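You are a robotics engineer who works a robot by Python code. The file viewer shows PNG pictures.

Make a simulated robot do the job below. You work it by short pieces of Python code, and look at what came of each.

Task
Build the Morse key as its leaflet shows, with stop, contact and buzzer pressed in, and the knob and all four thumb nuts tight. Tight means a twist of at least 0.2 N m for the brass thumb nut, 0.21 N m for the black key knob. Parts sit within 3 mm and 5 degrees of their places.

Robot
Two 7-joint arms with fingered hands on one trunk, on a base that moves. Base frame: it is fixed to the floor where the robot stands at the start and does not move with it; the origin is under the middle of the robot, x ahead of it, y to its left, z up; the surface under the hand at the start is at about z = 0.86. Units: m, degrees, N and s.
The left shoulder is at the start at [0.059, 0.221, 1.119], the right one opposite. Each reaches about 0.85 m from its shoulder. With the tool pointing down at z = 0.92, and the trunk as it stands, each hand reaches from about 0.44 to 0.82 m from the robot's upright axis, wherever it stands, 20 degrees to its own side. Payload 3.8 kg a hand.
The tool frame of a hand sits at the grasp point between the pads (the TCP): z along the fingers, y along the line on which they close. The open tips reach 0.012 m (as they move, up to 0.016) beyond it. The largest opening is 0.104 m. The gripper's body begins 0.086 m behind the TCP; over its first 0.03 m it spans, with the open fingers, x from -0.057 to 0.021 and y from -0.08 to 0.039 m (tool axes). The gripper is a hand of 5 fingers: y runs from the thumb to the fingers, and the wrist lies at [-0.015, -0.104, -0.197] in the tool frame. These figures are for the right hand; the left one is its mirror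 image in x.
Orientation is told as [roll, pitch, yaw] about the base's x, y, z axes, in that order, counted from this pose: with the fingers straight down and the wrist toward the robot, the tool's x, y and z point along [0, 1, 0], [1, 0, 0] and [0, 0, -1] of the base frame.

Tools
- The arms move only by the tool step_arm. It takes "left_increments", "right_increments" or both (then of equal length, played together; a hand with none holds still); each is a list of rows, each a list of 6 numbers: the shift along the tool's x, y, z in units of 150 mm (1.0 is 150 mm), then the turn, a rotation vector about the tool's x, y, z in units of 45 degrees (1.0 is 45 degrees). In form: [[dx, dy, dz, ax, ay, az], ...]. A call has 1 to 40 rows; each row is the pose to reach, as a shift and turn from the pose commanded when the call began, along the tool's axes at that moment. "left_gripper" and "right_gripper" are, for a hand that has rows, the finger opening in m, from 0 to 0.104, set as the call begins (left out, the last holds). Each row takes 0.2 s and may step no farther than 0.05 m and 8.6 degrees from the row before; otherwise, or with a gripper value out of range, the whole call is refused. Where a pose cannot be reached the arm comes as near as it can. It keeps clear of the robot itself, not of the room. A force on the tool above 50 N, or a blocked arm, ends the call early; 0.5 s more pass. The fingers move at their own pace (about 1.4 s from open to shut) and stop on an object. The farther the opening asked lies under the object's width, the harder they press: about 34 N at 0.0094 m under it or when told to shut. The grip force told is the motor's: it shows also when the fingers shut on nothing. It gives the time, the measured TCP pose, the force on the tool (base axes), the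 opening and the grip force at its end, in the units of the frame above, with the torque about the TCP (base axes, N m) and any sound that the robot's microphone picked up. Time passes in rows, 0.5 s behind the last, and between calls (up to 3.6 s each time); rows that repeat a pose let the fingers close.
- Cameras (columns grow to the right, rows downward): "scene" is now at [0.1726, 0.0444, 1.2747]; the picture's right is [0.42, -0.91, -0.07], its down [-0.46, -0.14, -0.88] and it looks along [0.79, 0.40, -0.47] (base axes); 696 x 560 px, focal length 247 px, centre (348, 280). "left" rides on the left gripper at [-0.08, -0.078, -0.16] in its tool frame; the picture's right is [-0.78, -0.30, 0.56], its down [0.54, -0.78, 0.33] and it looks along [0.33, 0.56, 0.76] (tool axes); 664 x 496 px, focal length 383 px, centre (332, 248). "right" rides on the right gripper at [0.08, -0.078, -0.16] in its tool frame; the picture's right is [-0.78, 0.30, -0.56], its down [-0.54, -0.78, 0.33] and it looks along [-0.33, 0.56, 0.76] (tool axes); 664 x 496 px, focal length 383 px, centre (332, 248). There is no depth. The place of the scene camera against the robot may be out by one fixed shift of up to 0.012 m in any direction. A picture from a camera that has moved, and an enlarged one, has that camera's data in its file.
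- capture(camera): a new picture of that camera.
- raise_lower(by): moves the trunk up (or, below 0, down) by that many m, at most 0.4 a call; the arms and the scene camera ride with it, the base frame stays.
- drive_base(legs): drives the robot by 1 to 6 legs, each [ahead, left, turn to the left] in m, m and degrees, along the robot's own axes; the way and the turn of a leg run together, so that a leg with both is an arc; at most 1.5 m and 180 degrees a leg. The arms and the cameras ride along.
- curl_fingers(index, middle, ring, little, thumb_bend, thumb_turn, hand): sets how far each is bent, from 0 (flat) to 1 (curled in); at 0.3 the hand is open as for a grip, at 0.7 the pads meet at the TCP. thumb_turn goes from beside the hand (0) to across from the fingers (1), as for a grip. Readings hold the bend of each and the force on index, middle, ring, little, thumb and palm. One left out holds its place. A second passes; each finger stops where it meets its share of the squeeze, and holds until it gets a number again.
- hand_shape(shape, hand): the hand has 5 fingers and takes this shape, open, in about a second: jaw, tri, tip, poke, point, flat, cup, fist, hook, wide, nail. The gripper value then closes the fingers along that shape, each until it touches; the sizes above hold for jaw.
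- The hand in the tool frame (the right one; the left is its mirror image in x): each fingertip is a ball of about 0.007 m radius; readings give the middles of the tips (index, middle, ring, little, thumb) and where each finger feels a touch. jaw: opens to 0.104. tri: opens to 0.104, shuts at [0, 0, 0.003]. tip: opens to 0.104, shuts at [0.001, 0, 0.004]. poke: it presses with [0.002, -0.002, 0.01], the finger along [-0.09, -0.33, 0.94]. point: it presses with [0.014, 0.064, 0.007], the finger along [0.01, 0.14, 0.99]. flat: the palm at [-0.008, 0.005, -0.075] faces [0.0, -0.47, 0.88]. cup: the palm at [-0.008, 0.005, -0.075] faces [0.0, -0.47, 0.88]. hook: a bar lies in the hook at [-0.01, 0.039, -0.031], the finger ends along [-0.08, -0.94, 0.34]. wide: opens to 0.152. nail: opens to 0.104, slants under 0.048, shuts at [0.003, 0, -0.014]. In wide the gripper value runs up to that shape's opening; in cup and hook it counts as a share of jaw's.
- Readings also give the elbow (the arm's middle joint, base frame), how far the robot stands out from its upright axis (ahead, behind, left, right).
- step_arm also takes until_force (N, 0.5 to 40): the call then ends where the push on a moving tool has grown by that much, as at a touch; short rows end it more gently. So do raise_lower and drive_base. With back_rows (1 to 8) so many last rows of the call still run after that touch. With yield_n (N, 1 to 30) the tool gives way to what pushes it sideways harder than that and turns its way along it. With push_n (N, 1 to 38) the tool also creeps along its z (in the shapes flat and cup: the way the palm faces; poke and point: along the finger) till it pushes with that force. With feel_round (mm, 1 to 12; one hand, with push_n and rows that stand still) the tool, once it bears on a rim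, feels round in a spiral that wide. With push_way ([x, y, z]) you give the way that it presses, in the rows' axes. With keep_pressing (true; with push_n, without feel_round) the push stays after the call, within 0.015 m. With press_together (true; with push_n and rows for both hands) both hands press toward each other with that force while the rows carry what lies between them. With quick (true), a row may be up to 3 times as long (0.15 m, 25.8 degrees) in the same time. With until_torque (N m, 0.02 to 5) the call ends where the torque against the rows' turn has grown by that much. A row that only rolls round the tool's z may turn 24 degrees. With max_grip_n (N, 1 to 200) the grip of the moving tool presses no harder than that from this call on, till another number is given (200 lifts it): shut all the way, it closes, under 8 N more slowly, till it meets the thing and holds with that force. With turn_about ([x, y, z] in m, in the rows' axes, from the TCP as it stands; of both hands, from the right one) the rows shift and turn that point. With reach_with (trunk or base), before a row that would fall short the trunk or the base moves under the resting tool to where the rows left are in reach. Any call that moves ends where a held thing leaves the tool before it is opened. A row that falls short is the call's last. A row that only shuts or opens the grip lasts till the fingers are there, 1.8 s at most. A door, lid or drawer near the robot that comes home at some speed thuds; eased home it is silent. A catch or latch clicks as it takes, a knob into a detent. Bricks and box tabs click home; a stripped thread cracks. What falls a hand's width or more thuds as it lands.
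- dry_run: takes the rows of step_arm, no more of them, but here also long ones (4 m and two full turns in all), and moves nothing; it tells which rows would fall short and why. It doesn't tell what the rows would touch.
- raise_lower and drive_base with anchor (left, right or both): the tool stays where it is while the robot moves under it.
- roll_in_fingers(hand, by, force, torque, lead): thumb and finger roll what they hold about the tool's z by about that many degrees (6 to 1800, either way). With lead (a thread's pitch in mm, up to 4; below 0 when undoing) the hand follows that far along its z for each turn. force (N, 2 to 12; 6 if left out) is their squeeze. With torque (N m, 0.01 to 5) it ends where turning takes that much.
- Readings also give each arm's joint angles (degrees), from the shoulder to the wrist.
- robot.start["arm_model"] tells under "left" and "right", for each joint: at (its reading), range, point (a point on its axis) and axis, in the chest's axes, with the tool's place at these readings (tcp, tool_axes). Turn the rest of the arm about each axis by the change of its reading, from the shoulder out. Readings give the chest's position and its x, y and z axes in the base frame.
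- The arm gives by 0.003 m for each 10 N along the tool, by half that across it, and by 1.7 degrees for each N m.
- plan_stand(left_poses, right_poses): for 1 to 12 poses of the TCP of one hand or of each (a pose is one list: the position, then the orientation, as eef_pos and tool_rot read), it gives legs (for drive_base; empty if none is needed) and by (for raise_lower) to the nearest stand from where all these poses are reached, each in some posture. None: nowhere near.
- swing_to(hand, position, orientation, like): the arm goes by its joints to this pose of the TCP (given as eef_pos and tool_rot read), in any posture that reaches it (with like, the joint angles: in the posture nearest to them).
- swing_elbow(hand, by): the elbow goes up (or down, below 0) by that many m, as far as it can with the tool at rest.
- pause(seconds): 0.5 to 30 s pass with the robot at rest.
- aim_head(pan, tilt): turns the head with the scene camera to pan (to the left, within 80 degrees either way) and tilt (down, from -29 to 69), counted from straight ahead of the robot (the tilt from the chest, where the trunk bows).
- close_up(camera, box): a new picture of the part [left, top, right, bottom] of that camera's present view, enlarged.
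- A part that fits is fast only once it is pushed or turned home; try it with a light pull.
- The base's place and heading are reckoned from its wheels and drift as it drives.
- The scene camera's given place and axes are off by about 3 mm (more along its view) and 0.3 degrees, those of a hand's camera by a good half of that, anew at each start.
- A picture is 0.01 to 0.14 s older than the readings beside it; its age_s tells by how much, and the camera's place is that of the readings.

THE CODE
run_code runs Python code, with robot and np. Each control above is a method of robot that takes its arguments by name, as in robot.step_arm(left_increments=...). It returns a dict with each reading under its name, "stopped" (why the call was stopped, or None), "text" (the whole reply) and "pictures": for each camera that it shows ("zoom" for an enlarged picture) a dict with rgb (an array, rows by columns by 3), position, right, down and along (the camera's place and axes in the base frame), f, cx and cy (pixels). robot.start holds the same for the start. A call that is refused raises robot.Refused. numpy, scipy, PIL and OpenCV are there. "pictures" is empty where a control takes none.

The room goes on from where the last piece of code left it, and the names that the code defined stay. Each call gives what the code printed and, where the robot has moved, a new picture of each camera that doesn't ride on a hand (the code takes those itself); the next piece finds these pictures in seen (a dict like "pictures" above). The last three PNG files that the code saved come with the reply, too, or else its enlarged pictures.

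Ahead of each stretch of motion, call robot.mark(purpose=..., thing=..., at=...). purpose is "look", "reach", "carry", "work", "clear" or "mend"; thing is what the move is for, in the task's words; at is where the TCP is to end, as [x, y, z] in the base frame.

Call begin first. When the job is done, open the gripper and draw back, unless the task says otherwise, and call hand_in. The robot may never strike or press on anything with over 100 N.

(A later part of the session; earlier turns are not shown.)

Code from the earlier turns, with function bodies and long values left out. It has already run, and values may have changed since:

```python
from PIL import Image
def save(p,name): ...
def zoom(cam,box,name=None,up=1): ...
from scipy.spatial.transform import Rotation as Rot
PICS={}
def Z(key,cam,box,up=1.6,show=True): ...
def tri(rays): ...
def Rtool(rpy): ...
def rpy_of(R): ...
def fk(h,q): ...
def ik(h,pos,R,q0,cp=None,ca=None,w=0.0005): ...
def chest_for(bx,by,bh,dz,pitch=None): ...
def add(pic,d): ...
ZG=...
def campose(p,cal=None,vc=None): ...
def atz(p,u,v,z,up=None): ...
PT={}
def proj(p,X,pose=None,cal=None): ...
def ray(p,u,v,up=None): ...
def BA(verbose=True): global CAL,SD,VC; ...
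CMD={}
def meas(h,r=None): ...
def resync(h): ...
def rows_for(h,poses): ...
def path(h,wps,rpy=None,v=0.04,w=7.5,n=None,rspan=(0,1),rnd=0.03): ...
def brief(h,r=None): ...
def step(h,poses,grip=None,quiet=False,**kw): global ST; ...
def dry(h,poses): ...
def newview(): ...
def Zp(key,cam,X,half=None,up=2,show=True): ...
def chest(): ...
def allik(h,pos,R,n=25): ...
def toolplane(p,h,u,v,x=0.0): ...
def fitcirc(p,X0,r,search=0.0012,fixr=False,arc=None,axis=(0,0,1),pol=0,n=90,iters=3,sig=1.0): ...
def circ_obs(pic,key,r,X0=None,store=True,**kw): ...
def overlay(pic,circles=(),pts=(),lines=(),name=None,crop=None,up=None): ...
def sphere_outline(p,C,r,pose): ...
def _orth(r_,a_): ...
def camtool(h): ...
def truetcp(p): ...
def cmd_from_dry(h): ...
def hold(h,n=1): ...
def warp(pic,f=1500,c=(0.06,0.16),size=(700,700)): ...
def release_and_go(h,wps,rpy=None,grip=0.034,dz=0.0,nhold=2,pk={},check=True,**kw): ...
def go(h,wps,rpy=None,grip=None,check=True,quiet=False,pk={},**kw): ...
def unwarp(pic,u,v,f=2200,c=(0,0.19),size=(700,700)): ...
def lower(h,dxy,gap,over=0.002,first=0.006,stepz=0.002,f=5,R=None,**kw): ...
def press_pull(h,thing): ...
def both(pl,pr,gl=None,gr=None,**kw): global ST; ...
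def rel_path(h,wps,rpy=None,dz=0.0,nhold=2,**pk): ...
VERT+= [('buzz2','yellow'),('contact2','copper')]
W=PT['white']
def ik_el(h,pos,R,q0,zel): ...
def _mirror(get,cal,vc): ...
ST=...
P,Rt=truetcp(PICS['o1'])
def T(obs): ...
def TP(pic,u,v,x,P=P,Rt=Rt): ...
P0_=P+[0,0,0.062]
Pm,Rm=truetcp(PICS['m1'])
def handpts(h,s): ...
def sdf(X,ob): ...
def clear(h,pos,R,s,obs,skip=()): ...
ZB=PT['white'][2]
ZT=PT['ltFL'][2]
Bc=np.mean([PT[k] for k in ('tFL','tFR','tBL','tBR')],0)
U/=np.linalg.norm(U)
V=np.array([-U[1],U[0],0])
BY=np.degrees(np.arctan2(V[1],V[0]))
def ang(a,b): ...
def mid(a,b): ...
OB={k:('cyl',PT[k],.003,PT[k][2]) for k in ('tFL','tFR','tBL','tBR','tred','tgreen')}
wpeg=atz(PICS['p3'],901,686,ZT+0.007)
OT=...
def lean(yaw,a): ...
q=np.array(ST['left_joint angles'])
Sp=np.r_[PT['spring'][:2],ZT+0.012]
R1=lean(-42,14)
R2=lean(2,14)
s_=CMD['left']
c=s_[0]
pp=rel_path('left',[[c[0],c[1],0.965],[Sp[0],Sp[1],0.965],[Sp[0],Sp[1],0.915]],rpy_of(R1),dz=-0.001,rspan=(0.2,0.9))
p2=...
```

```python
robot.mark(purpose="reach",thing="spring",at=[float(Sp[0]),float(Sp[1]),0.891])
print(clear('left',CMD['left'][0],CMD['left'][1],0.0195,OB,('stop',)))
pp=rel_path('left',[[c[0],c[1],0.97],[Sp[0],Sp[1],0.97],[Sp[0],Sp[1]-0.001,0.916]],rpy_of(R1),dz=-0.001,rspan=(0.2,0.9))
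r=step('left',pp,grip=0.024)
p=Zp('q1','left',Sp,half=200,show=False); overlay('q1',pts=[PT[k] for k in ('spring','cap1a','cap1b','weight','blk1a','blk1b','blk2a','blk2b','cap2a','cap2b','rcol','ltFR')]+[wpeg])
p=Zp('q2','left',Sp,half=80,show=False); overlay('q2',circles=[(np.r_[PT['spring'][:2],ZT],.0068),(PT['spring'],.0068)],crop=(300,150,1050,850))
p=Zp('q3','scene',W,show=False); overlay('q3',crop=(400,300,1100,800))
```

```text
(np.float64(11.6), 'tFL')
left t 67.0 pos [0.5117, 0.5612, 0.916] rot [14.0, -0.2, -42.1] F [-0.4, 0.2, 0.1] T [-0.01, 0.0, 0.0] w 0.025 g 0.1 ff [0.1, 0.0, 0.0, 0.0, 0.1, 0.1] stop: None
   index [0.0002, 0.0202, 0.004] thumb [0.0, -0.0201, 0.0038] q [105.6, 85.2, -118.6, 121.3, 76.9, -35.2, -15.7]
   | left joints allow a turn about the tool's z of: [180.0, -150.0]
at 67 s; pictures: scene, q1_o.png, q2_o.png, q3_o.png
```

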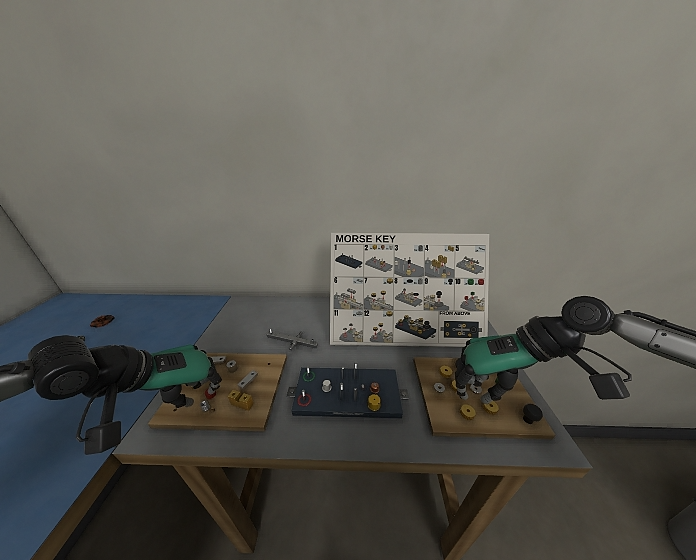

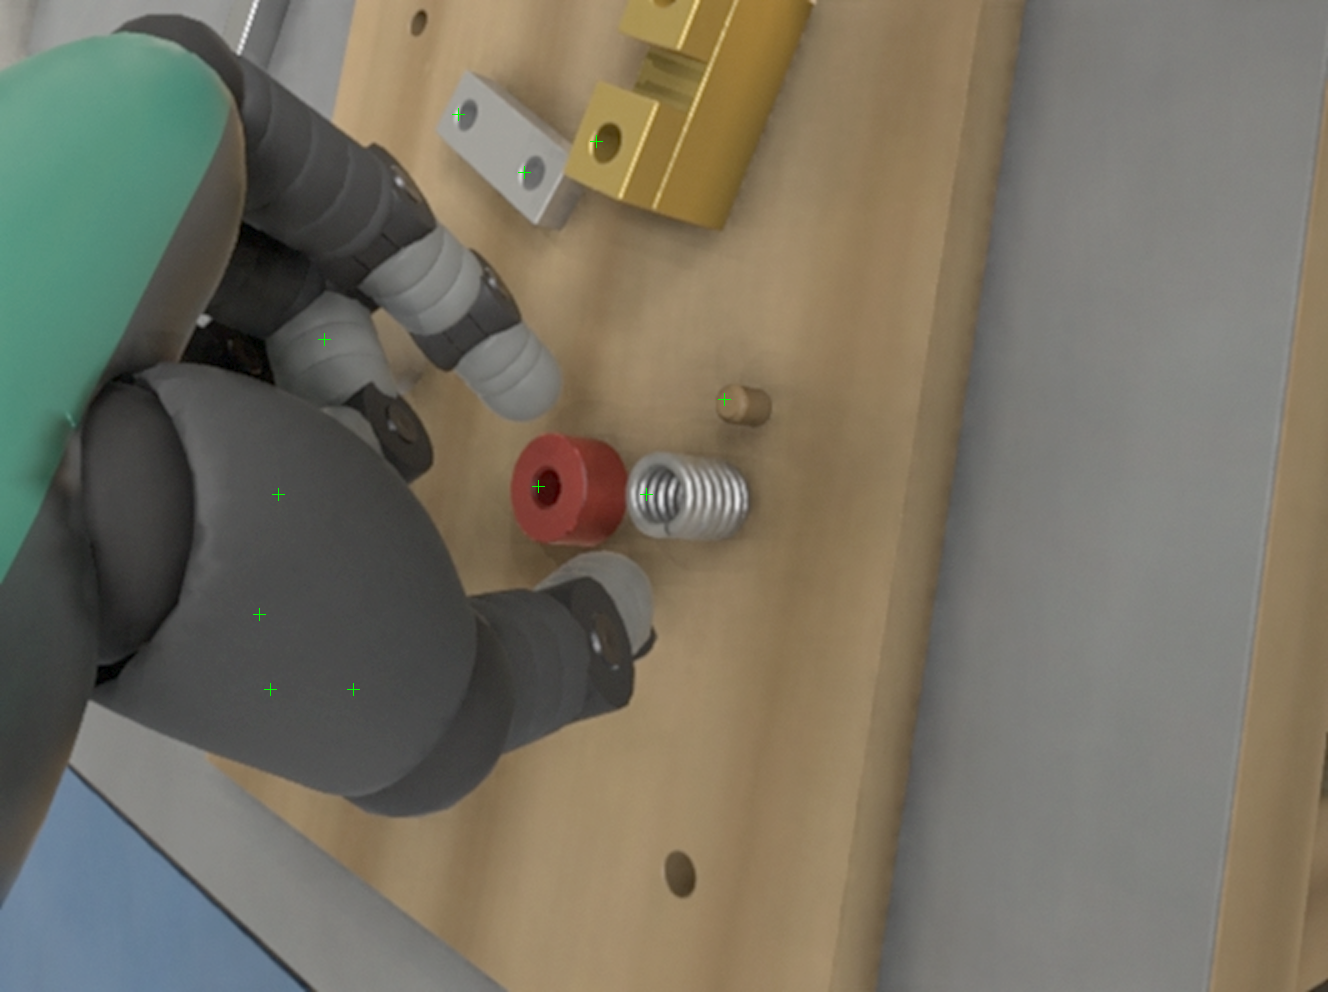

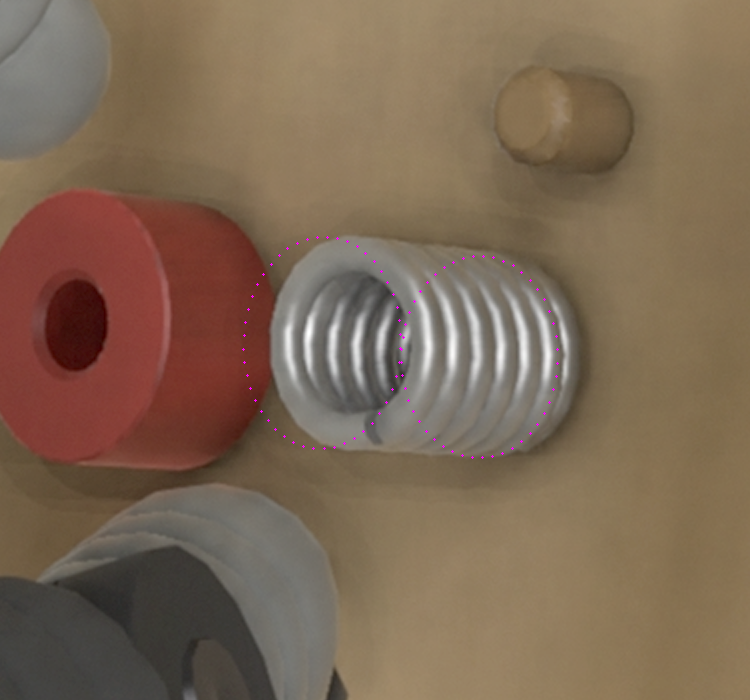

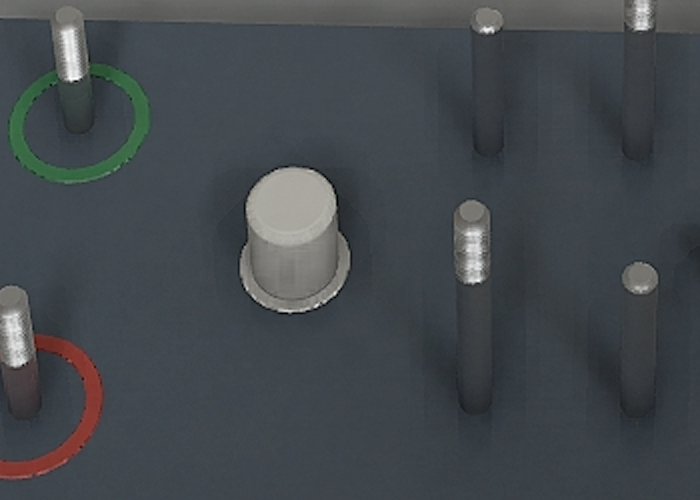

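```python
add('q1',{'cap1b':(464,115),'cap1a':(531,173),'blk1a':(605,143),'holeS':(680,874),'holeC':(419,22)}); add('q2',{'spring':(649,493),'rcol':(372,474)})
add('p3',{'rcol':(840,280),'spring':(699,565),'holeS':(33,711)}); add('o00',{'holeC':(222,417),'ltBR':(416,785),'cBL':(143,817),'tgreen':(186,585),'levT':(967,744)})
ZG['tray']+=['holeS','holeC']; VERT+=[('holeS','stop'),('holeC','contact')]
BA()
ZT=PT['ltFL'][2]; S2=PT['spring']
P,Rt=truetcp(PICS['q1']); off=P-CMD['left'][0]; print(S2,ZT,'off',off,rpy_of(Rt))
Xt,rr,q=fitcirc(PICS['q2'],S2-[0,0,0.0005],.0068,arc=[(-70,110)]); Xb,rr2,q2=fitcirc(PICS['q2'],np.r_[S2[:2],ZT+0.0005],.0068,arc=[(130,290)]); print(Xt,rr,q,Xb,rr2,q2)
G=np.array([-0.0008,-0.0005,0.0035]); tgt=np.r_[S2[:2],ZT+0.0115]-Rt@G-off; print(tgt)
r=go('left',[tgt],pk=dict(v=0.012),until_force=3,quiet=True); print(r['stopped'],r['left_wrist_force'])
p=Zp('r1','left',S2,half=100,show=False)
r=step('left',hold('left'),grip=0.0,max_grip_n=10)
p=Zp('r2','left',S2,half=100,show=False)
a=warp('r1',2200,(0,0.19)); b=warp('r2',2200,(0,0.19)); Image.fromarray(np.hstack([a,b])).save('cmp.png')
```

```text
chi2 250.9 n 821 par 351
scene [1.6 0.1 3.1] [-0.04  0.11  0.06] sd [1.7 2.6 2.3] intr [0.0006 0.0026] [0.0022 0.0016]
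left [-0.1 -0.7  0. ] [ 0.06 -0.18  0.17] sd [0.9 0.6 1.3] intr [-0.0027 -0.0032] [0.0029 0.0021]
right [-1.5 -0.5  0.9] [ 0.17 -0.09 -0.01] sd [0.9 0.6 1.3] intr [-0.0011  0.0001] [0.0025 0.0021]
shift [ 4.5 -1.3 -2.4] ep0 [ 0.0024  0.0034 -0.0013]
big: [('f3', 'leafBL', 0.56), ('l_board', 'leafBL', 0.61), ('l_lt', 'stop', 0.5), ('l_lt', 'cap1b', 0.58), ('l_lt', 'ltFR', 0.88), ('l_lt', 'ltBR', 0.63), ('l_lt', 'levT', 1.21), ('l_lt', 'levP', 0.88), ('m3', 'cBL', 0.67), ('s2_lever', 'levP', 0.6), ('s_lt', 'levT', 0.58)]
[0.511  0.5612 0.891 ] 0.874668401596436 off [0.0022 0.0003 0.    ] [ 13.9464  -0.0861 -42.1592]
[0.5114 0.5612 0.8905] 0.006888136286970325 1.0 [0.5129 0.5621 0.8752] 0.007557177165642521 0.5
[0.5092 0.5605 0.8897]
None [-0.4, 0.1, 0.4]
left t 70.0 pos [0.5104, 0.5604, 0.8892] rot [14.0, -0.1, -42.1] F [0.4, 0.2, 0.3] T [-0.01, 0.01, -0.05] w 0.0095 g 10.1 ff [8.9, 0.0, 0.0, 0.0, 8.8, 0.0] stop: None
   index [-0.0014, 0.0079, 0.0041] thumb [0.0003, -0.0148, 0.0029] q [102.3, 83.8, -119.9, 119.9, 73.3, -31.2, -13.7]
   | left_mean force: [0.13, -0.14, 0.11]
   | left_touch: [[-0.0003, 0.0035, 0.0042], -, -, -, [-0.0005, -0.0096, 0.003]]
   | right_mean force: [-0.17, 0.0, -0.01]
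   | left joints allow a turn about the tool's z of: [180.0, -160.0]
at 70 s; pictures: scene, cmp.png
```

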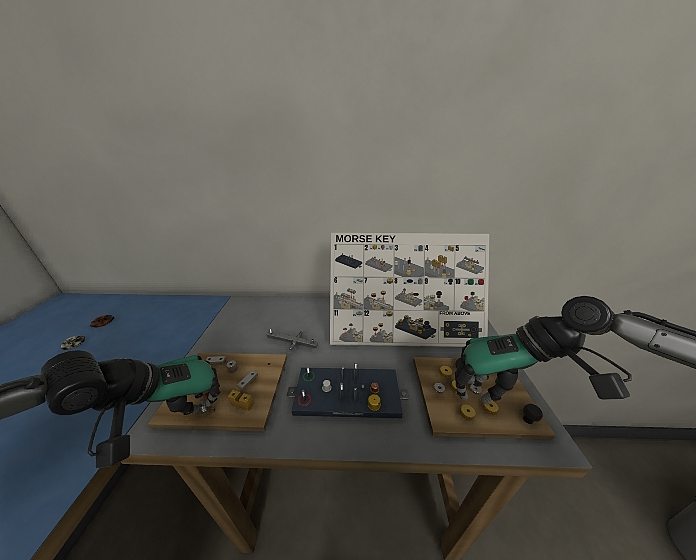

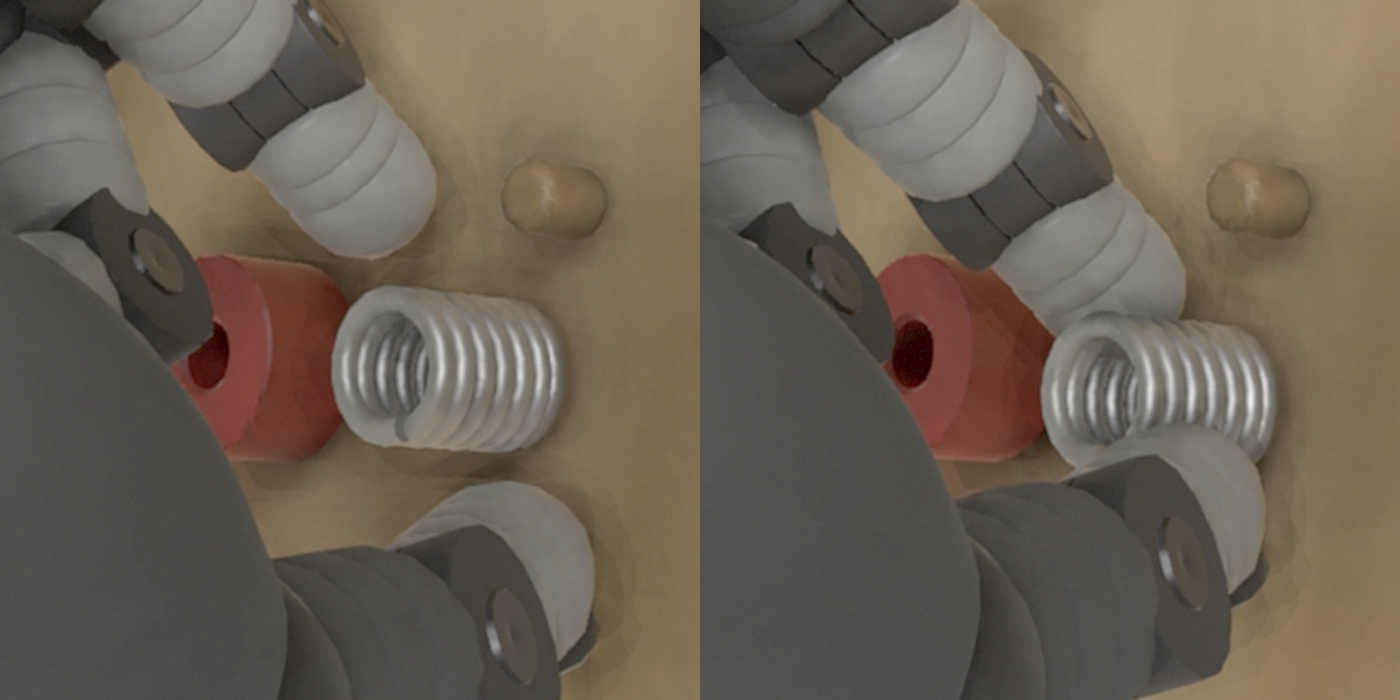

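```python
add('r1',{'spring':unwarp('r1',384,366)}); BA(False)
Pr,Rr=truetcp(PICS['r1']); sp_t=Rr.T@(PT['spring']-Pr); Hsp=PT['spring'][2]-PT['ltFL'][2]; print(sp_t,Hsp)
K=PT['tpeg']; c=CMD['left'][0]; R2=lean(2,14); G=np.array([-0.0008,-0.003,0.0035])
tg=np.r_[K[:2],K[2]+0.008+0.0115]-R2@G
robot.mark(purpose="carry",thing="spring",at=[float(tg[0]),float(tg[1]),0.894])
r=go('left',[[c[0],c[1],0.975],[tg[0],tg[1],0.975],tg],rpy_of(R2),pk=dict(rspan=(0.15,0.8),rnd=0.035))
p=Zp('t1','left',K+[0,0,0.012],half=130,show=False); overlay('t1',circles=[(PT['copper'],.01),(PT['yellow'],.0135)],pts=[PT[k] for k in ('tFL','tFR','tBL','tBR','tpeg','buzz2','contact2')])
p=Zp('t2','scene',K,show=False); p=Zp('t3','right',K+[0,0,0.012],show=False)
overlay('t2',crop=(350,250,1050,800)); overlay('t3',pts=[PT[k] for k in ('tFL','tFR','tBL','tBR','tpeg','buzz2','contact2')])
```

```text
[ 0.0009 -0.0014 -0.0012] 0.016342816771937718
left t 73.6 pos [0.6051, 0.2504, 0.9103] rot [14.2, 0.2, 2.1] F [0.0, -0.2, 0.5] T [-0.02, 0.0, 0.02] w 0.0093 g 10.2 ff [8.9, 0.0, 0.1, 0.1, 9.1, 0.0] stop: None
   index [-0.0014, 0.0079, 0.0041] thumb [-0.0003, -0.0135, 0.0018] q [96.4, 11.2, -108.0, 96.3, 50.2, -80.3, 83.3]
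   | left_touch: [[-0.0018, 0.0042, 0.0043], -, -, -, [0.0001, -0.0083, 0.0028]]
   | left joints allow a turn about the tool's z of: [140.0, -90.0]
at 74 s; pictures: scene, t1_o.png, t2_o.png, t3_o.png
```

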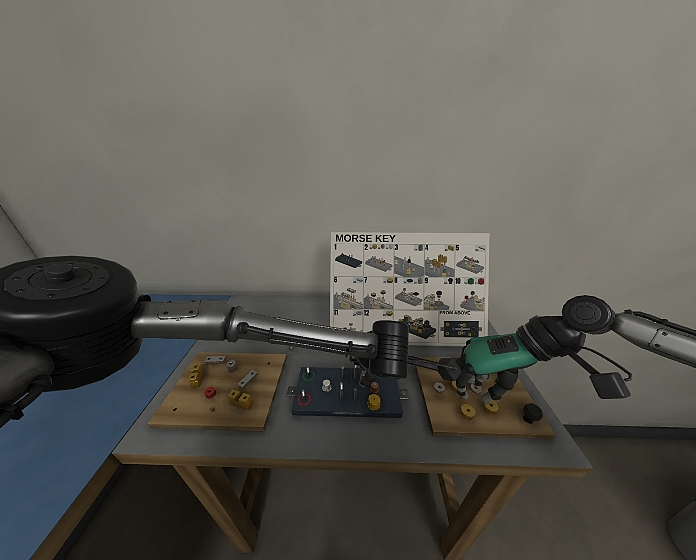

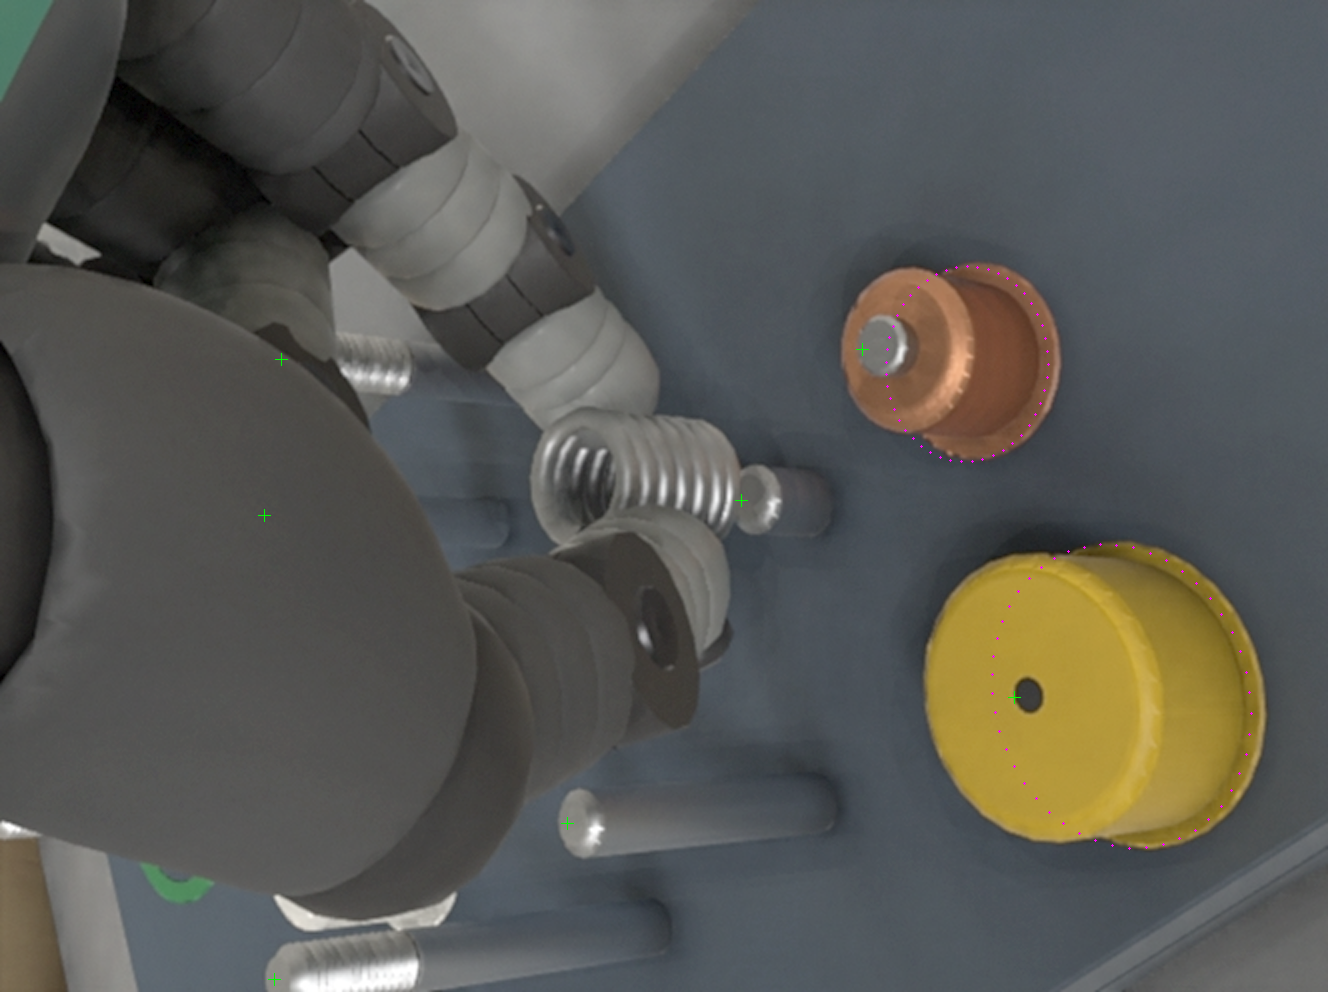

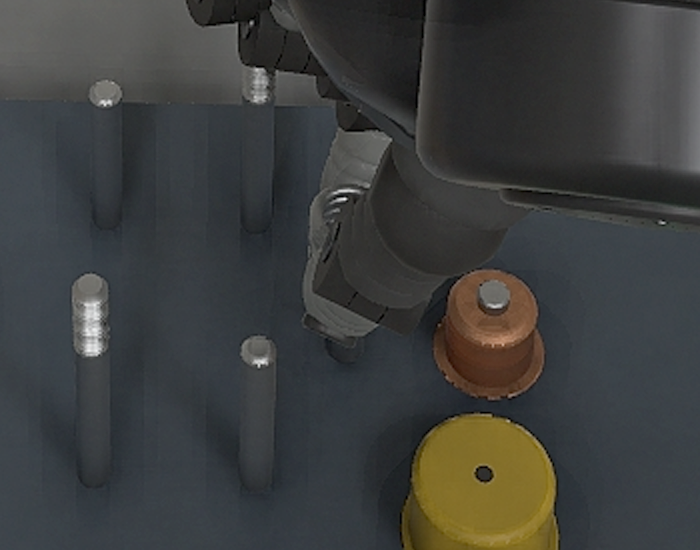

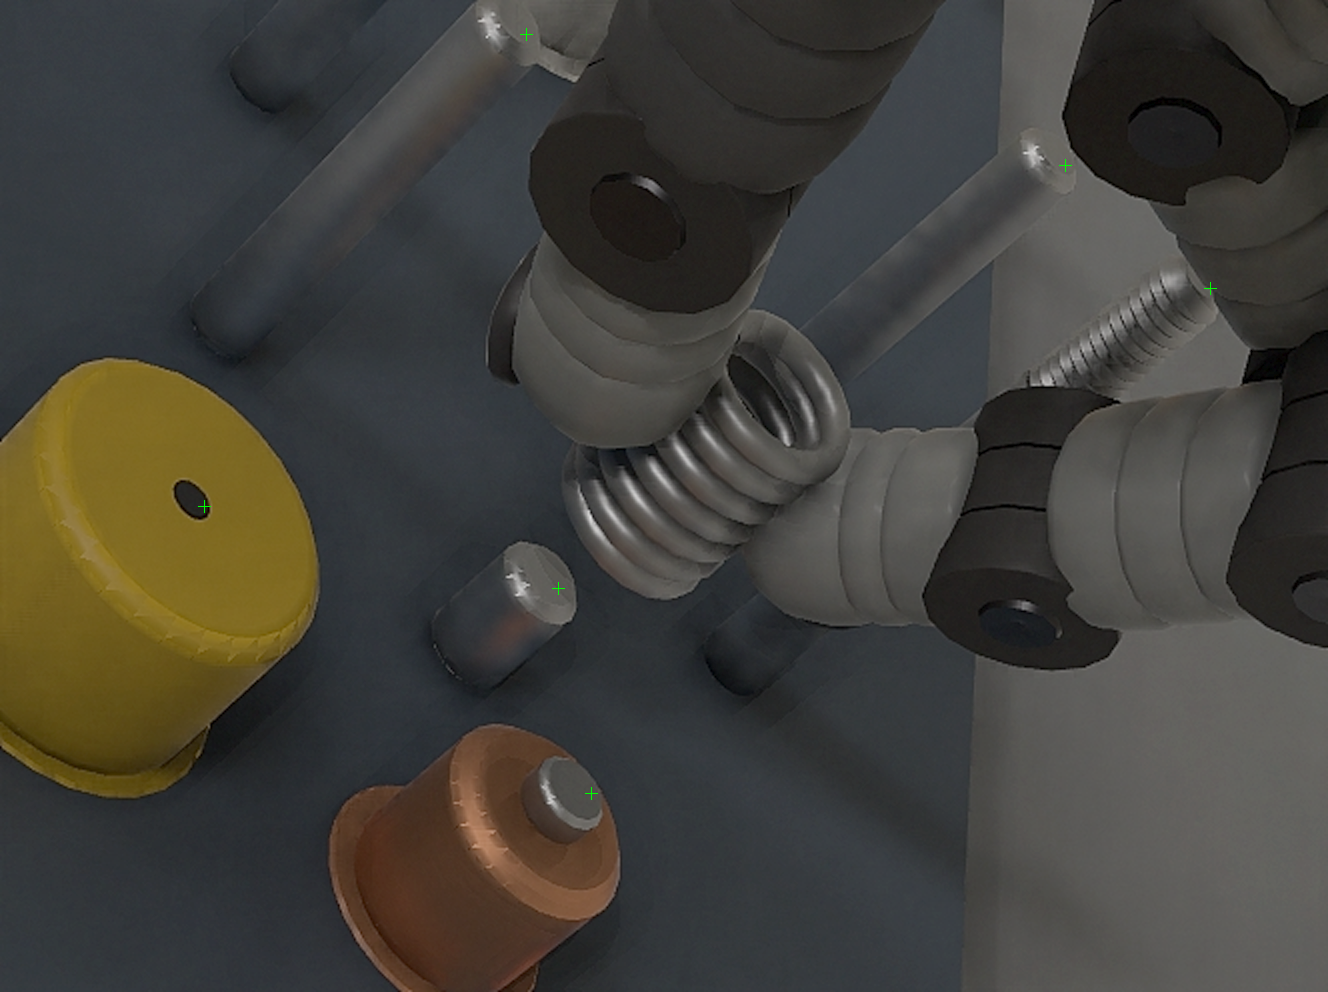

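```python
add('t1',{'tpeg':(753,499),'buzz2':(1028,695),'contact2':(879,345),'tFR':(578,822)}); add('t3',{'tpeg':(546,582),'buzz2':(192,499),'contact2':(574,787),'tBL':(1053,160),'tFR':(513,28)})
add('t2',{'contact2':(844,543),'buzz2':(833,724),'tFR':(608,597),'tFL':(440,534),'tBL':(455,340)})
circ_obs('t1','copper',.010,X0=atz(PICS['t1'],980,361,ZB),arc=[(130,320)]); circ_obs('t1','yellow',.0135,X0=atz(PICS['t1'],1136,694,ZB),arc=[(150,310)])
BA()
top,e=tri([ray(PICS['t1'],577,480),ray(PICS['t3'],783,385)]); print(top,e)
P,Rt=truetcp(PICS['t1']); print('by pick',atz(PICS['t1'],577,480,(P+Rt@sp_t)[2]),P,CMD['left'][0])
print('peg',PT['tpeg'])
for k,cr in (('t1',(450,330,900,620)),('t3',(420,250,950,720))):
    overlay(k,circles=[(top-[0,0,.001],.0068),(top-[0,0,Hsp-.001],.0068,(0,255,0)),(PT['tpeg']-[0,0,.0008],.0035,(255,255,0))],crop=cr)
```

```text
t1 copper r 9.93 q 1.00 moved [0.34 0.48] [975.1 360.4]
t1 yellow r 13.42 q 1.00 moved [0.52 0.73] [1127.3  691.8]
chi2 267.8 n 883 par 378
scene [1.6 0.2 3.2] [-0.04  0.12  0.06] sd [1.7 2.6 2.3] intr [0.0008 0.0026] [0.0022 0.0016]
left [ 0.  -0.3  0.6] [ 0.08 -0.18  0.18] sd [0.9 0.6 1.2] intr [-0.0027 -0.0032] [0.0028 0.002 ]
right [-1.8 -0.1  1.5] [ 0.18 -0.09  0.01] sd [0.9 0.5 1.2] intr [-0.0013 -0.0003] [0.0025 0.002 ]
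shift [ 4.3 -1.3 -2.9] ep0 [ 0.0023  0.0033 -0.0012]
big: [('f3', 'leafBL', 0.56), ('l_board', 'leafBL', 0.62), ('l_lt', 'stop', 0.5), ('l_lt', 'cap1b', 0.58), ('l_lt', 'ltFR', 0.87), ('l_lt', 'ltBR', 0.62), ('l_lt', 'levT', 1.23), ('l_lt', 'levP', 0.89), ('m3', 'cBL', 0.67), ('s2_lever', 'levP', 0.6), ('s_lt', 'levT', 0.59)]
[0.6007 0.2508 0.9126] [np.float64(2.9260234297531278e-05), np.float64(2.9260234297421526e-05)]
by pick [0.6005 0.2503 0.9131] [0.6044 0.2499 0.9117] [0.6029 0.2508 0.9107]
peg [0.5999 0.2506 0.8872]
at 74 s; pictures: t1_o.png, t3_o.png
```

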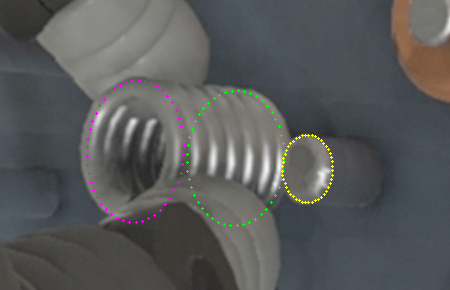

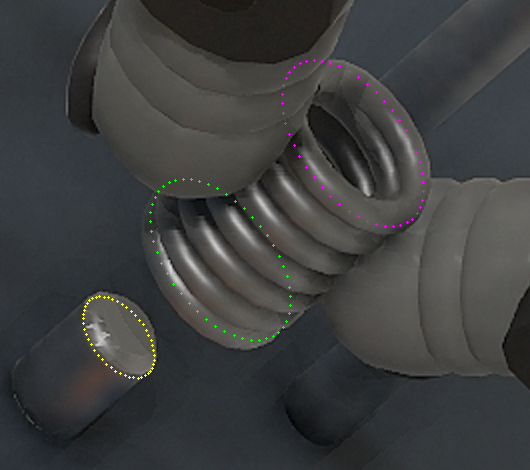

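```python
ZB=PT['white'][2]; gap=top[2]-Hsp-ZB; print(ZB,gap)
r=lower('left',[-0.001,0.0],gap,over=0.0005,f=2.5)
p=Zp('u1','right',K+[0,0,0.005],show=False); overlay('u1',crop=(300,150,1100,850),circles=[(np.r_[K[:2],ZB+.001],.0068)])
```

```text
0.8777247595213548 0.018517282076689345
seat cmd z 0.8922
left t 76.1 pos [0.6015, 0.2496, 0.8941] rot [14.2, 0.1, 2.1] F [-0.1, 0.4, -0.1] T [0.02, -0.05, 0.0] w 0.0108 g 10.0 ff [9.3, 0.0, 1.2, 0.1, 9.2, 0.1] stop: stopped in row 9 (left hand): the force on the tool changed by as much as was asked; the commanded pose now lies on the row's line, as far along as the tool got
   index [-0.0024, 0.0091, 0.0044] thumb [-0.0006, -0.0127, 0.0024] q [96.3, 10.5, -109.7, 96.0, 49.5, -79.2, 84.9]
   | left_touch: [[-0.0022, 0.005, 0.0043], -, [0.027, 0.0204, -0.0288], -, [-0.0005, -0.0088, 0.0017]]
   | left joints allow a turn about the tool's z of: [140.0, -90.0]
   | stopped in row 9 (left hand): the force on the tool changed by as much as was asked; the commanded pose now lies on the row's line, as far along as the tool got
cmd [0.602  0.2504 0.8945]
at 76 s; pictures: scene, u1_o.png
```

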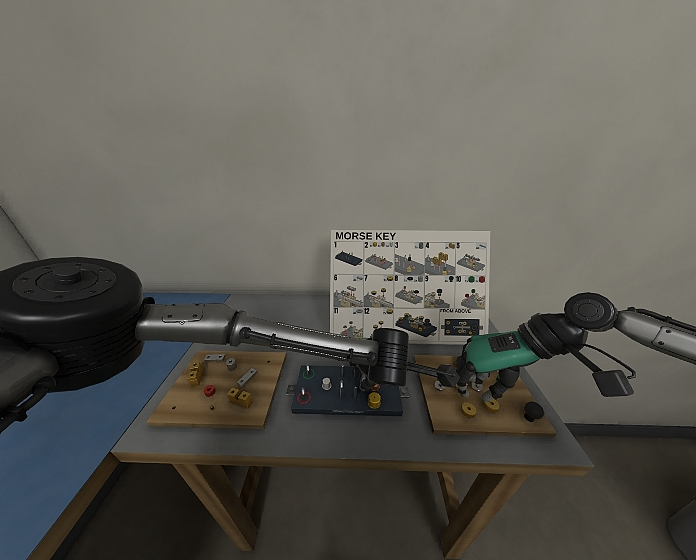

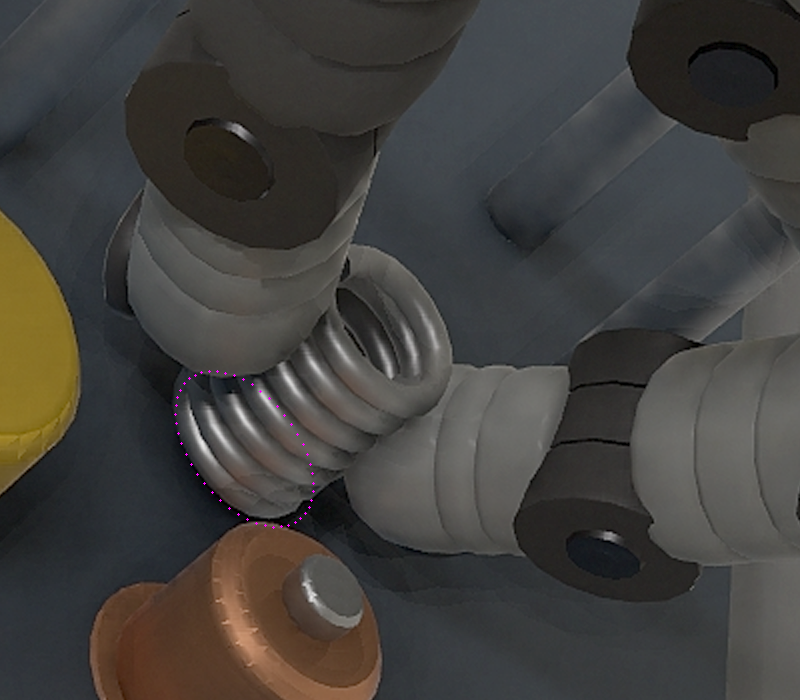

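```python
P,Rt=truetcp(PICS['m1']); X,e=tri([ray(PICS['m1'],545,528),ray(PICS['m2'],664,437)]); print('mDIP cap',np.round(Rt.T@(X-P)*1000,1),e)
P,Rt=truetcp(PICS['t1']); print('t3 mDIP',TP('t3',1175,130,2.5,P,Rt),TP('t3',1175,130,0,P,Rt))
print('pin in tool',np.round(CMD['left'][1].T@(PT['tBR']-CMD['left'][0]-[0.0015,-0.0005,0.001])*1000,1), ST['left_fingertips'])
def handpts(h,s):
    s=s*1000; e=s-12
    ch=[[(-.5,s,4,7.3),(-1.5,20+.7*min(e,12)+max(e-12,0)*.9,-9.5,8.0),(-4.5,28+.4*min(e,12)+max(e-12,0)*.6,-33,8.6),(-5,28,-74,9)],
        [(0,-s,2.7,7.7),(-1,-23.6-1.15*e,-18,9.2),(-2,-33-.7*e,-49,12),(-4,-30,-88,14)],
        [(9,-3,-42,7.5),(10.5,2,-29,8.3),(11,27,-33,8.6),(12,28,-76,9)],
        [(24.6,-7,-52,7.5),(26,-1,-36,8.3),(28,24,-36,8.6),(29,26,-78,9)],
        [(36,-9,-54,7.5),(39,-2,-40,8.3),(43,18,-42,8.6),(46,20,-80,9)]]
    out=[]
    for c in ch:
        c=np.array(c,float)
        for a,b in zip(c[:-1],c[1:]):
            for t in np.linspace(0,1,7): out.append(a+(b-a)*t)
    out+= [(0,s+4.5,7.5,3.6),(0,-s-5.5,7,3.6)]
    out=np.array(out)/1000
    if h=='right': out[:,0]*=-1
    return out
ZB=PT['white'][2]; ZT=PT['ltFL'][2]
def refresh():
    global Bc,U,V,BY,ZB,ZT
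    ZB=PT['white'][2]; ZT=PT['ltFL'][2]
    Bc=np.mean([PT[k] for k in ('tFL','tFR','tBL','tBR')],0); Bc[2]=ZB
    U=PT['copper']-PT['white']; U[2]=0; U/=np.linalg.norm(U); V=np.array([-U[1],U[0],0]); BY=np.degrees(np.arctan2(V[1],V[0]))
refresh()
def B(u,v,z=0): return Bc+U*u/1000+V*v/1000+[0,0,z/1000]
OB={k:('cyl',PT[k],.003,PT[k][2]) for k in ('tFL','tFR','tBL','tBR','tred','tgreen')}
OB.update(spring=('cyl',PT['tpeg'],.007,ZB+.0165),contact=('cyl',PT['copper'],.008,ZB+.013),cpin=('cyl',PT['copper'],.003,ZB+.016),buzz=('cyl',PT['yellow'],.012,ZB+.016),stop=('cyl',PT['white'],.008,ZB+.016))
print('check now',clear('left',CMD['left'][0]+[0.0015,-0.0005,0.001],CMD['left'][1],0.011,OB,('spring',)))
for v in (26,-26):
    for a in (0,10,20):
        R=lean(BY-90,a); print(v,a,[clear('left',B(0,v,22)-R@[0,0,.0035],R,s,OB) for s in (0.0265,0.033)])
```

```text
mDIP cap [  1.4   1.9 -32.4] [np.float64(2.2177536407104096e-05), np.float64(2.217753640717989e-05)]
t3 mDIP [  2.5  -2.8 -38.6] [  0.   -4.2 -40.9]
pin in tool [ 26.4  20.7 -27.3] [[-0.0024, 0.0091, 0.0044], [0.0077, -0.0031, -0.0583], [0.0258, -0.0041, -0.0661], [0.0372, -0.0047, -0.0702], [-0.0006, -0.0127, 0.0024]]
check now (np.float64(0.2), 'tBR')
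26 0 [(np.float64(1.5), 'tBR'), (np.float64(1.5), 'tBR')]
26 10 [(np.float64(-1.1), 'tBR'), (np.float64(-1.1), 'tBR')]
26 20 [(np.float64(-1.5), 'tBR'), (np.float64(-1.5), 'tBR')]
-26 0 [(np.float64(1.8), 'tFL'), (np.float64(1.9), 'buzz')]
-26 10 [(np.float64(1.8), 'tFL'), (np.float64(2.3), 'buzz')]
-26 20 [(np.float64(1.8), 'tFL'), (np.float64(2.7), 'buzz')]
at 76 s; pictures: none, as the robot has not moved
```

```python
for v,a in ((26,-8),(26,-5),(-26,0)):
    R=lean(BY-90,a); H=handpts('left',0.027); X=B(0,v,23)-R@[0,0,.0035]+H[:,:3]@R.T; m=H[:,2]<-0.015
    print(v,a,{k:round(((sdf(X,OB[k])-H[:,3])[m]).min()*1000,1) for k in ('tFL','tFR','tBL','tBR')})
b1=mid('blk1a','blk1b'); y1=ang('blk1a','blk1b'); print(b1,y1)
R1=lean(y1,-7); c=CMD['left'][0]
robot.mark(purpose="reach",thing="bearing block",at=[float(b1[0]),float(b1[1]),0.901])
pp=rel_path('left',[[c[0],c[1],0.975],[b1[0],b1[1],0.975]],None,nhold=2)
# first let go and rise, then open wide on the way
p1=rel_path('left',[[c[0],c[1],0.955]],None,nhold=2,v=0.035)
r=step('left',p1,grip=0.021,quiet=True); print(r['stopped'],r['left_wrist_force'])
r=go('left',[[c[0],c[1]+0.02,0.98],[b1[0],b1[1],0.98],[b1[0],b1[1],0.928]],rpy_of(R1),grip=0.056,pk=dict(rspan=(0.0,0.9)))
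p=Zp('v1','left',b1,half=170,show=False); overlay('v1',pts=[PT[k] for k in ('cap1a','cap1b','weight','blk1a','blk1b','rcol','ltFR','holeC','red','tred')])
p=Zp('v2','scene',K,show=False); overlay('v2',crop=(400,300,1100,800))
p=Zp('v3','scene',b1,show=False); overlay('v3',pts=[PT[k] for k in ('blk1a','blk1b')],crop=(300,250,1100,850))
```

```text
26 -8 {'tFL': np.float64(48.1), 'tFR': np.float64(45.0), 'tBL': np.float64(16.5), 'tBR': np.float64(5.2)}
26 -5 {'tFL': np.float64(47.1), 'tFR': np.float64(43.9), 'tBL': np.float64(16.5), 'tBR': np.float64(3.9)}
-26 0 {'tFL': np.float64(8.6), 'tFR': np.float64(9.7), 'tBL': np.float64(26.4), 'tBR': np.float64(10.2)}
[0.53   0.493  0.9019] -99.10628620773447
None [-0.1, 0.0, -0.1]
left t 83.1 pos [0.5314, 0.4956, 0.9278] rot [-7.0, 0.0, -99.2] F [0.2, -1.0, 0.5] T [0.01, 0.02, 0.02] w 0.0555 g 0.1 ff [0.1, 0.0, 0.0, 0.0, 0.0, 0.1] stop: None
   index [0.0001, 0.0351, 0.0035] thumb [0.0003, -0.0357, 0.0036] q [90.9, 53.6, -97.5, 83.3, 127.1, -79.5, -82.8]
   | left joints allow a turn about the tool's z of: [100.0, -230.0]
at 83 s; pictures: scene, v1_o.png, v2_o.png, v3_o.png
```

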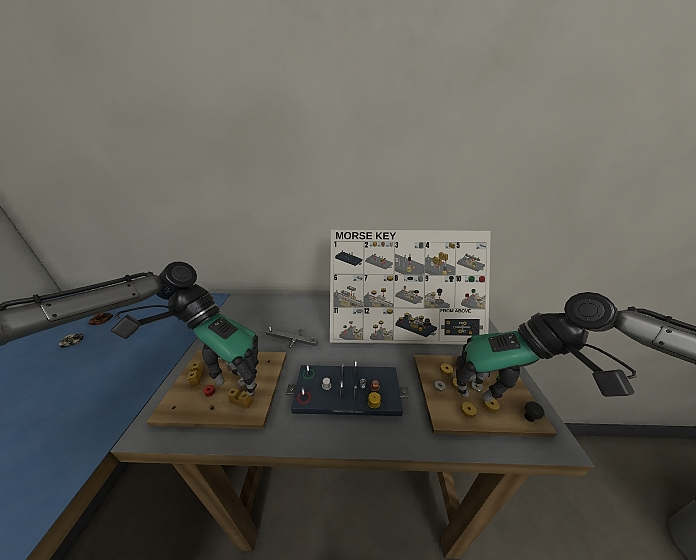

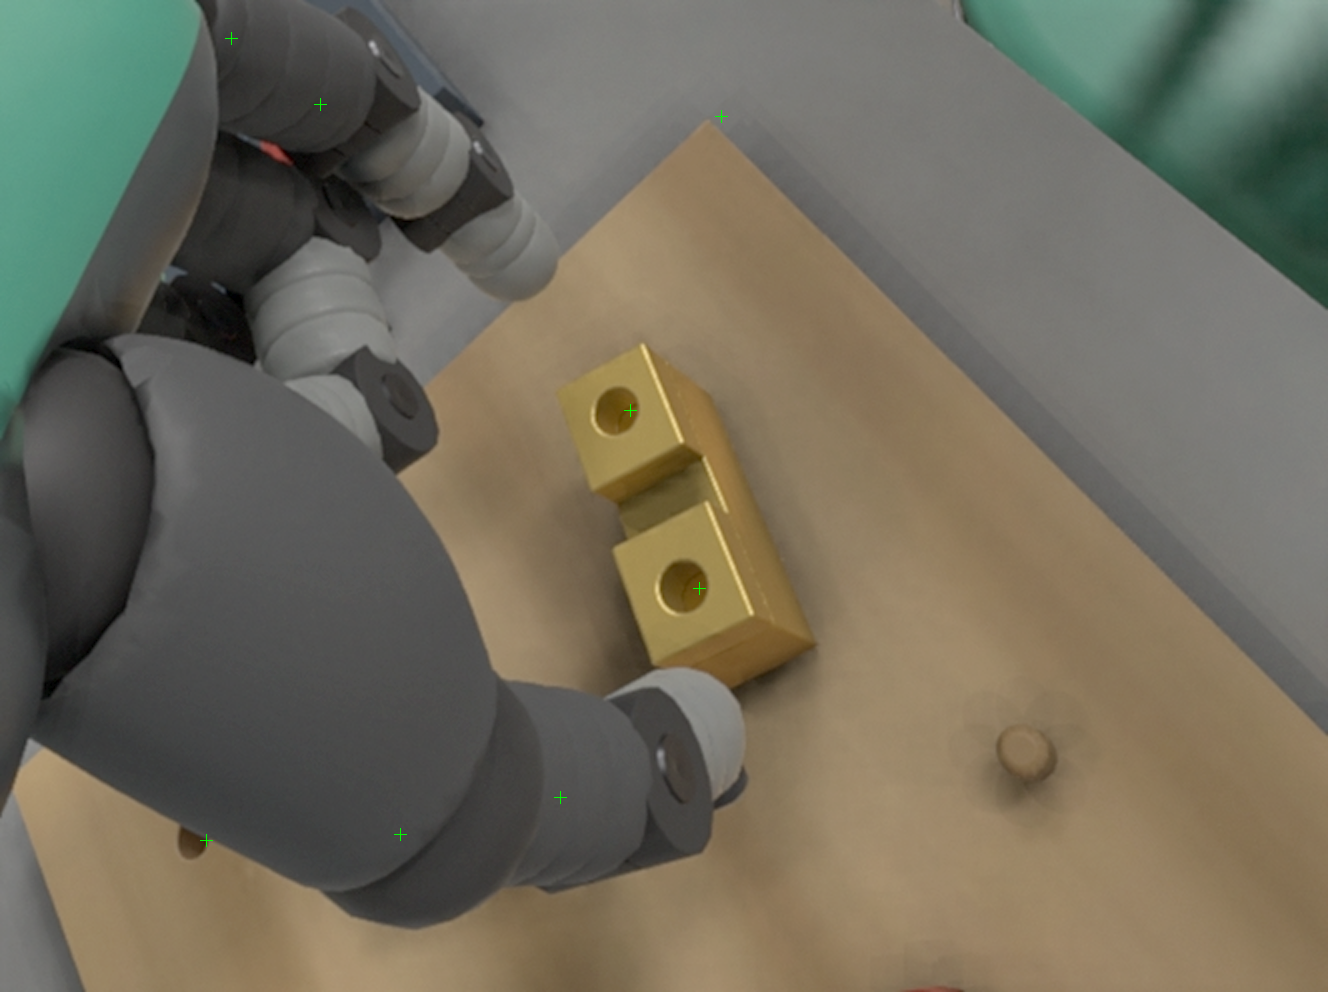

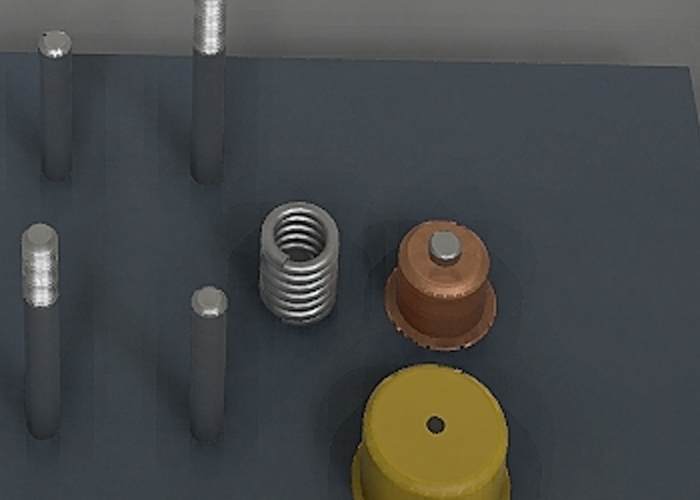

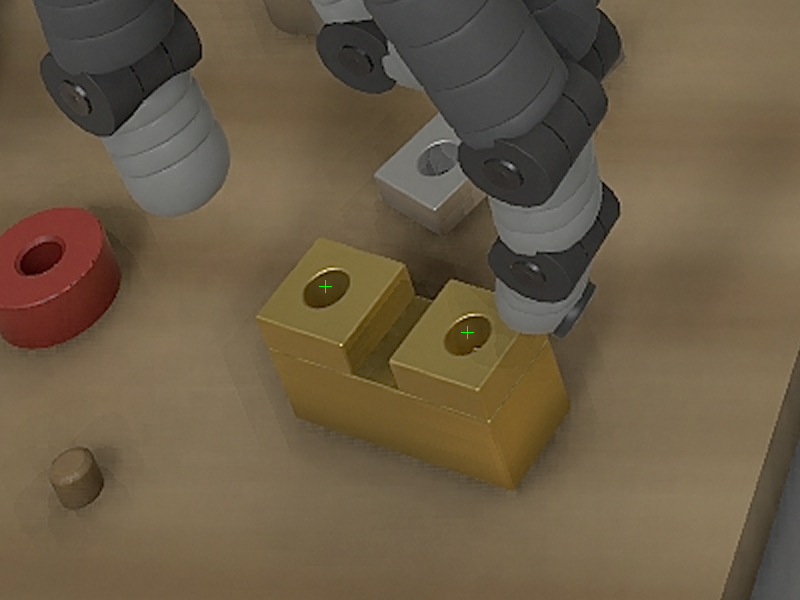

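```python
add('v1',{'blk1a':(682,586),'blk1b':(615,410),'ltFR':(708,120),'wpeg':(1024,749)}); add('q2',{'wpeg':(823,266)}); add('p3',{'wpeg':(901,686)}); add('v3',{'wpeg':(373,713),'blk1a':(626,538),'blk1b':(767,584),'rcol':(340,506)})
circ_obs('v1','blk1a',.0037,search=.0008,store=False); circ_obs('v1','blk1b',.0037,search=.0008,store=False)
BA(); refresh()
b1=mid('blk1a','blk1b'); y1=ang('blk1a','blk1b')
P,Rt=truetcp(PICS['v1']); off=P-CMD['left'][0]; print(b1,y1,ZT,'off',off,rpy_of(Rt))
dy=y1-rpy_of(Rt)[2]; R1=lean(rpy_of(CMD['left'][1])[2]+dy,-7)
G=np.array([-0.0003,-0.0005,0.0035]); tgt=np.r_[b1[:2],b1[2]-0.0055]-R1@G-off; print(tgt)
r=go('left',[tgt],rpy_of(R1),pk=dict(v=0.012),until_force=3,quiet=True); print(r['stopped'],r['left_wrist_force'])
p=Zp('w1','left',b1,half=120,show=False)
r=step('left',hold('left'),grip=0.0,max_grip_n=22)
p=Zp('w2','left',b1,half=120,show=False)
a=warp('w1',1700,(0,0.19)); b=warp('w2',1700,(0,0.19)); Image.fromarray(np.hstack([a,b])).save('cmp.png')
```

```text
v1 blk1a r 3.50 q 0.94 moved [-0.17  0.18] [683.6 586.4]
v1 blk1b r 3.52 q 0.81 moved [-0.14  0.27] [616.6 410.9]
chi2 297.6 n 915 par 393
scene [1.3 0.3 3.6] [-0.05  0.13  0.06] sd [1.7 2.6 2.3] intr [0.0004 0.0018] [0.0022 0.0015]
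left [ 0.4 -0.3  0.5] [ 0.07 -0.15  0.2 ] sd [0.9 0.6 1.1] intr [-0.0018 -0.0024] [0.0028 0.002 ]
right [-2.2  0.   1.9] [ 0.16 -0.09  0.01] sd [0.8 0.5 1.2] intr [-0.0012  0.0001] [0.0025 0.002 ]
shift [ 4.6 -1.7 -3.5] ep0 [ 0.0024  0.0034 -0.0013]
big: [('f3', 'leafBL', 0.56), ('l_board', 'leafBL', 0.6), ('l_lt', 'cap1b', 0.61), ('l_lt', 'ltFR', 0.88), ('l_lt', 'ltBR', 0.61), ('l_lt', 'levT', 1.23), ('l_lt', 'levP', 0.9), ('m3', 'cBL', 0.66), ('s2_lever', 'levP', 0.6), ('s_board', 'tgreen', 0.5), ('s_lt', 'levT', 0.58)]
[0.5301 0.4928 0.9014] -99.15039718499776 0.8732301648365759 off [ 0.0017 -0.0002 -0.0012] [ -6.8924  -0.0701 -99.3332]
[0.529  0.4924 0.9005]
None [-0.1, 0.1, 0.2]
left t 86.1 pos [0.5301, 0.493, 0.9004] rot [-6.9, 0.0, -99.0] F [-0.5, 0.3, 0.7] T [-0.05, 0.0, 0.01] w 0.036 g 22.2 ff [20.5, 0.0, 0.0, 0.0, 20.8, 0.0] stop: None
   index [-0.001, 0.0254, 0.0049] thumb [-0.0002, -0.0279, 0.0028] q [87.9, 52.7, -97.6, 82.2, 126.1, -77.3, -84.4]
   | left_mean force: [-0.06, -0.12, -0.08]
   | left_touch: [[-0.0006, 0.0207, 0.0036], -, -, -, [0.0001, -0.023, 0.0031]]
   | right_mean force: [-0.07, -0.01, 0.07]
   | left joints allow a turn about the tool's z of: [100.0, -230.0]
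at 86 s; pictures: scene, cmp.png
```

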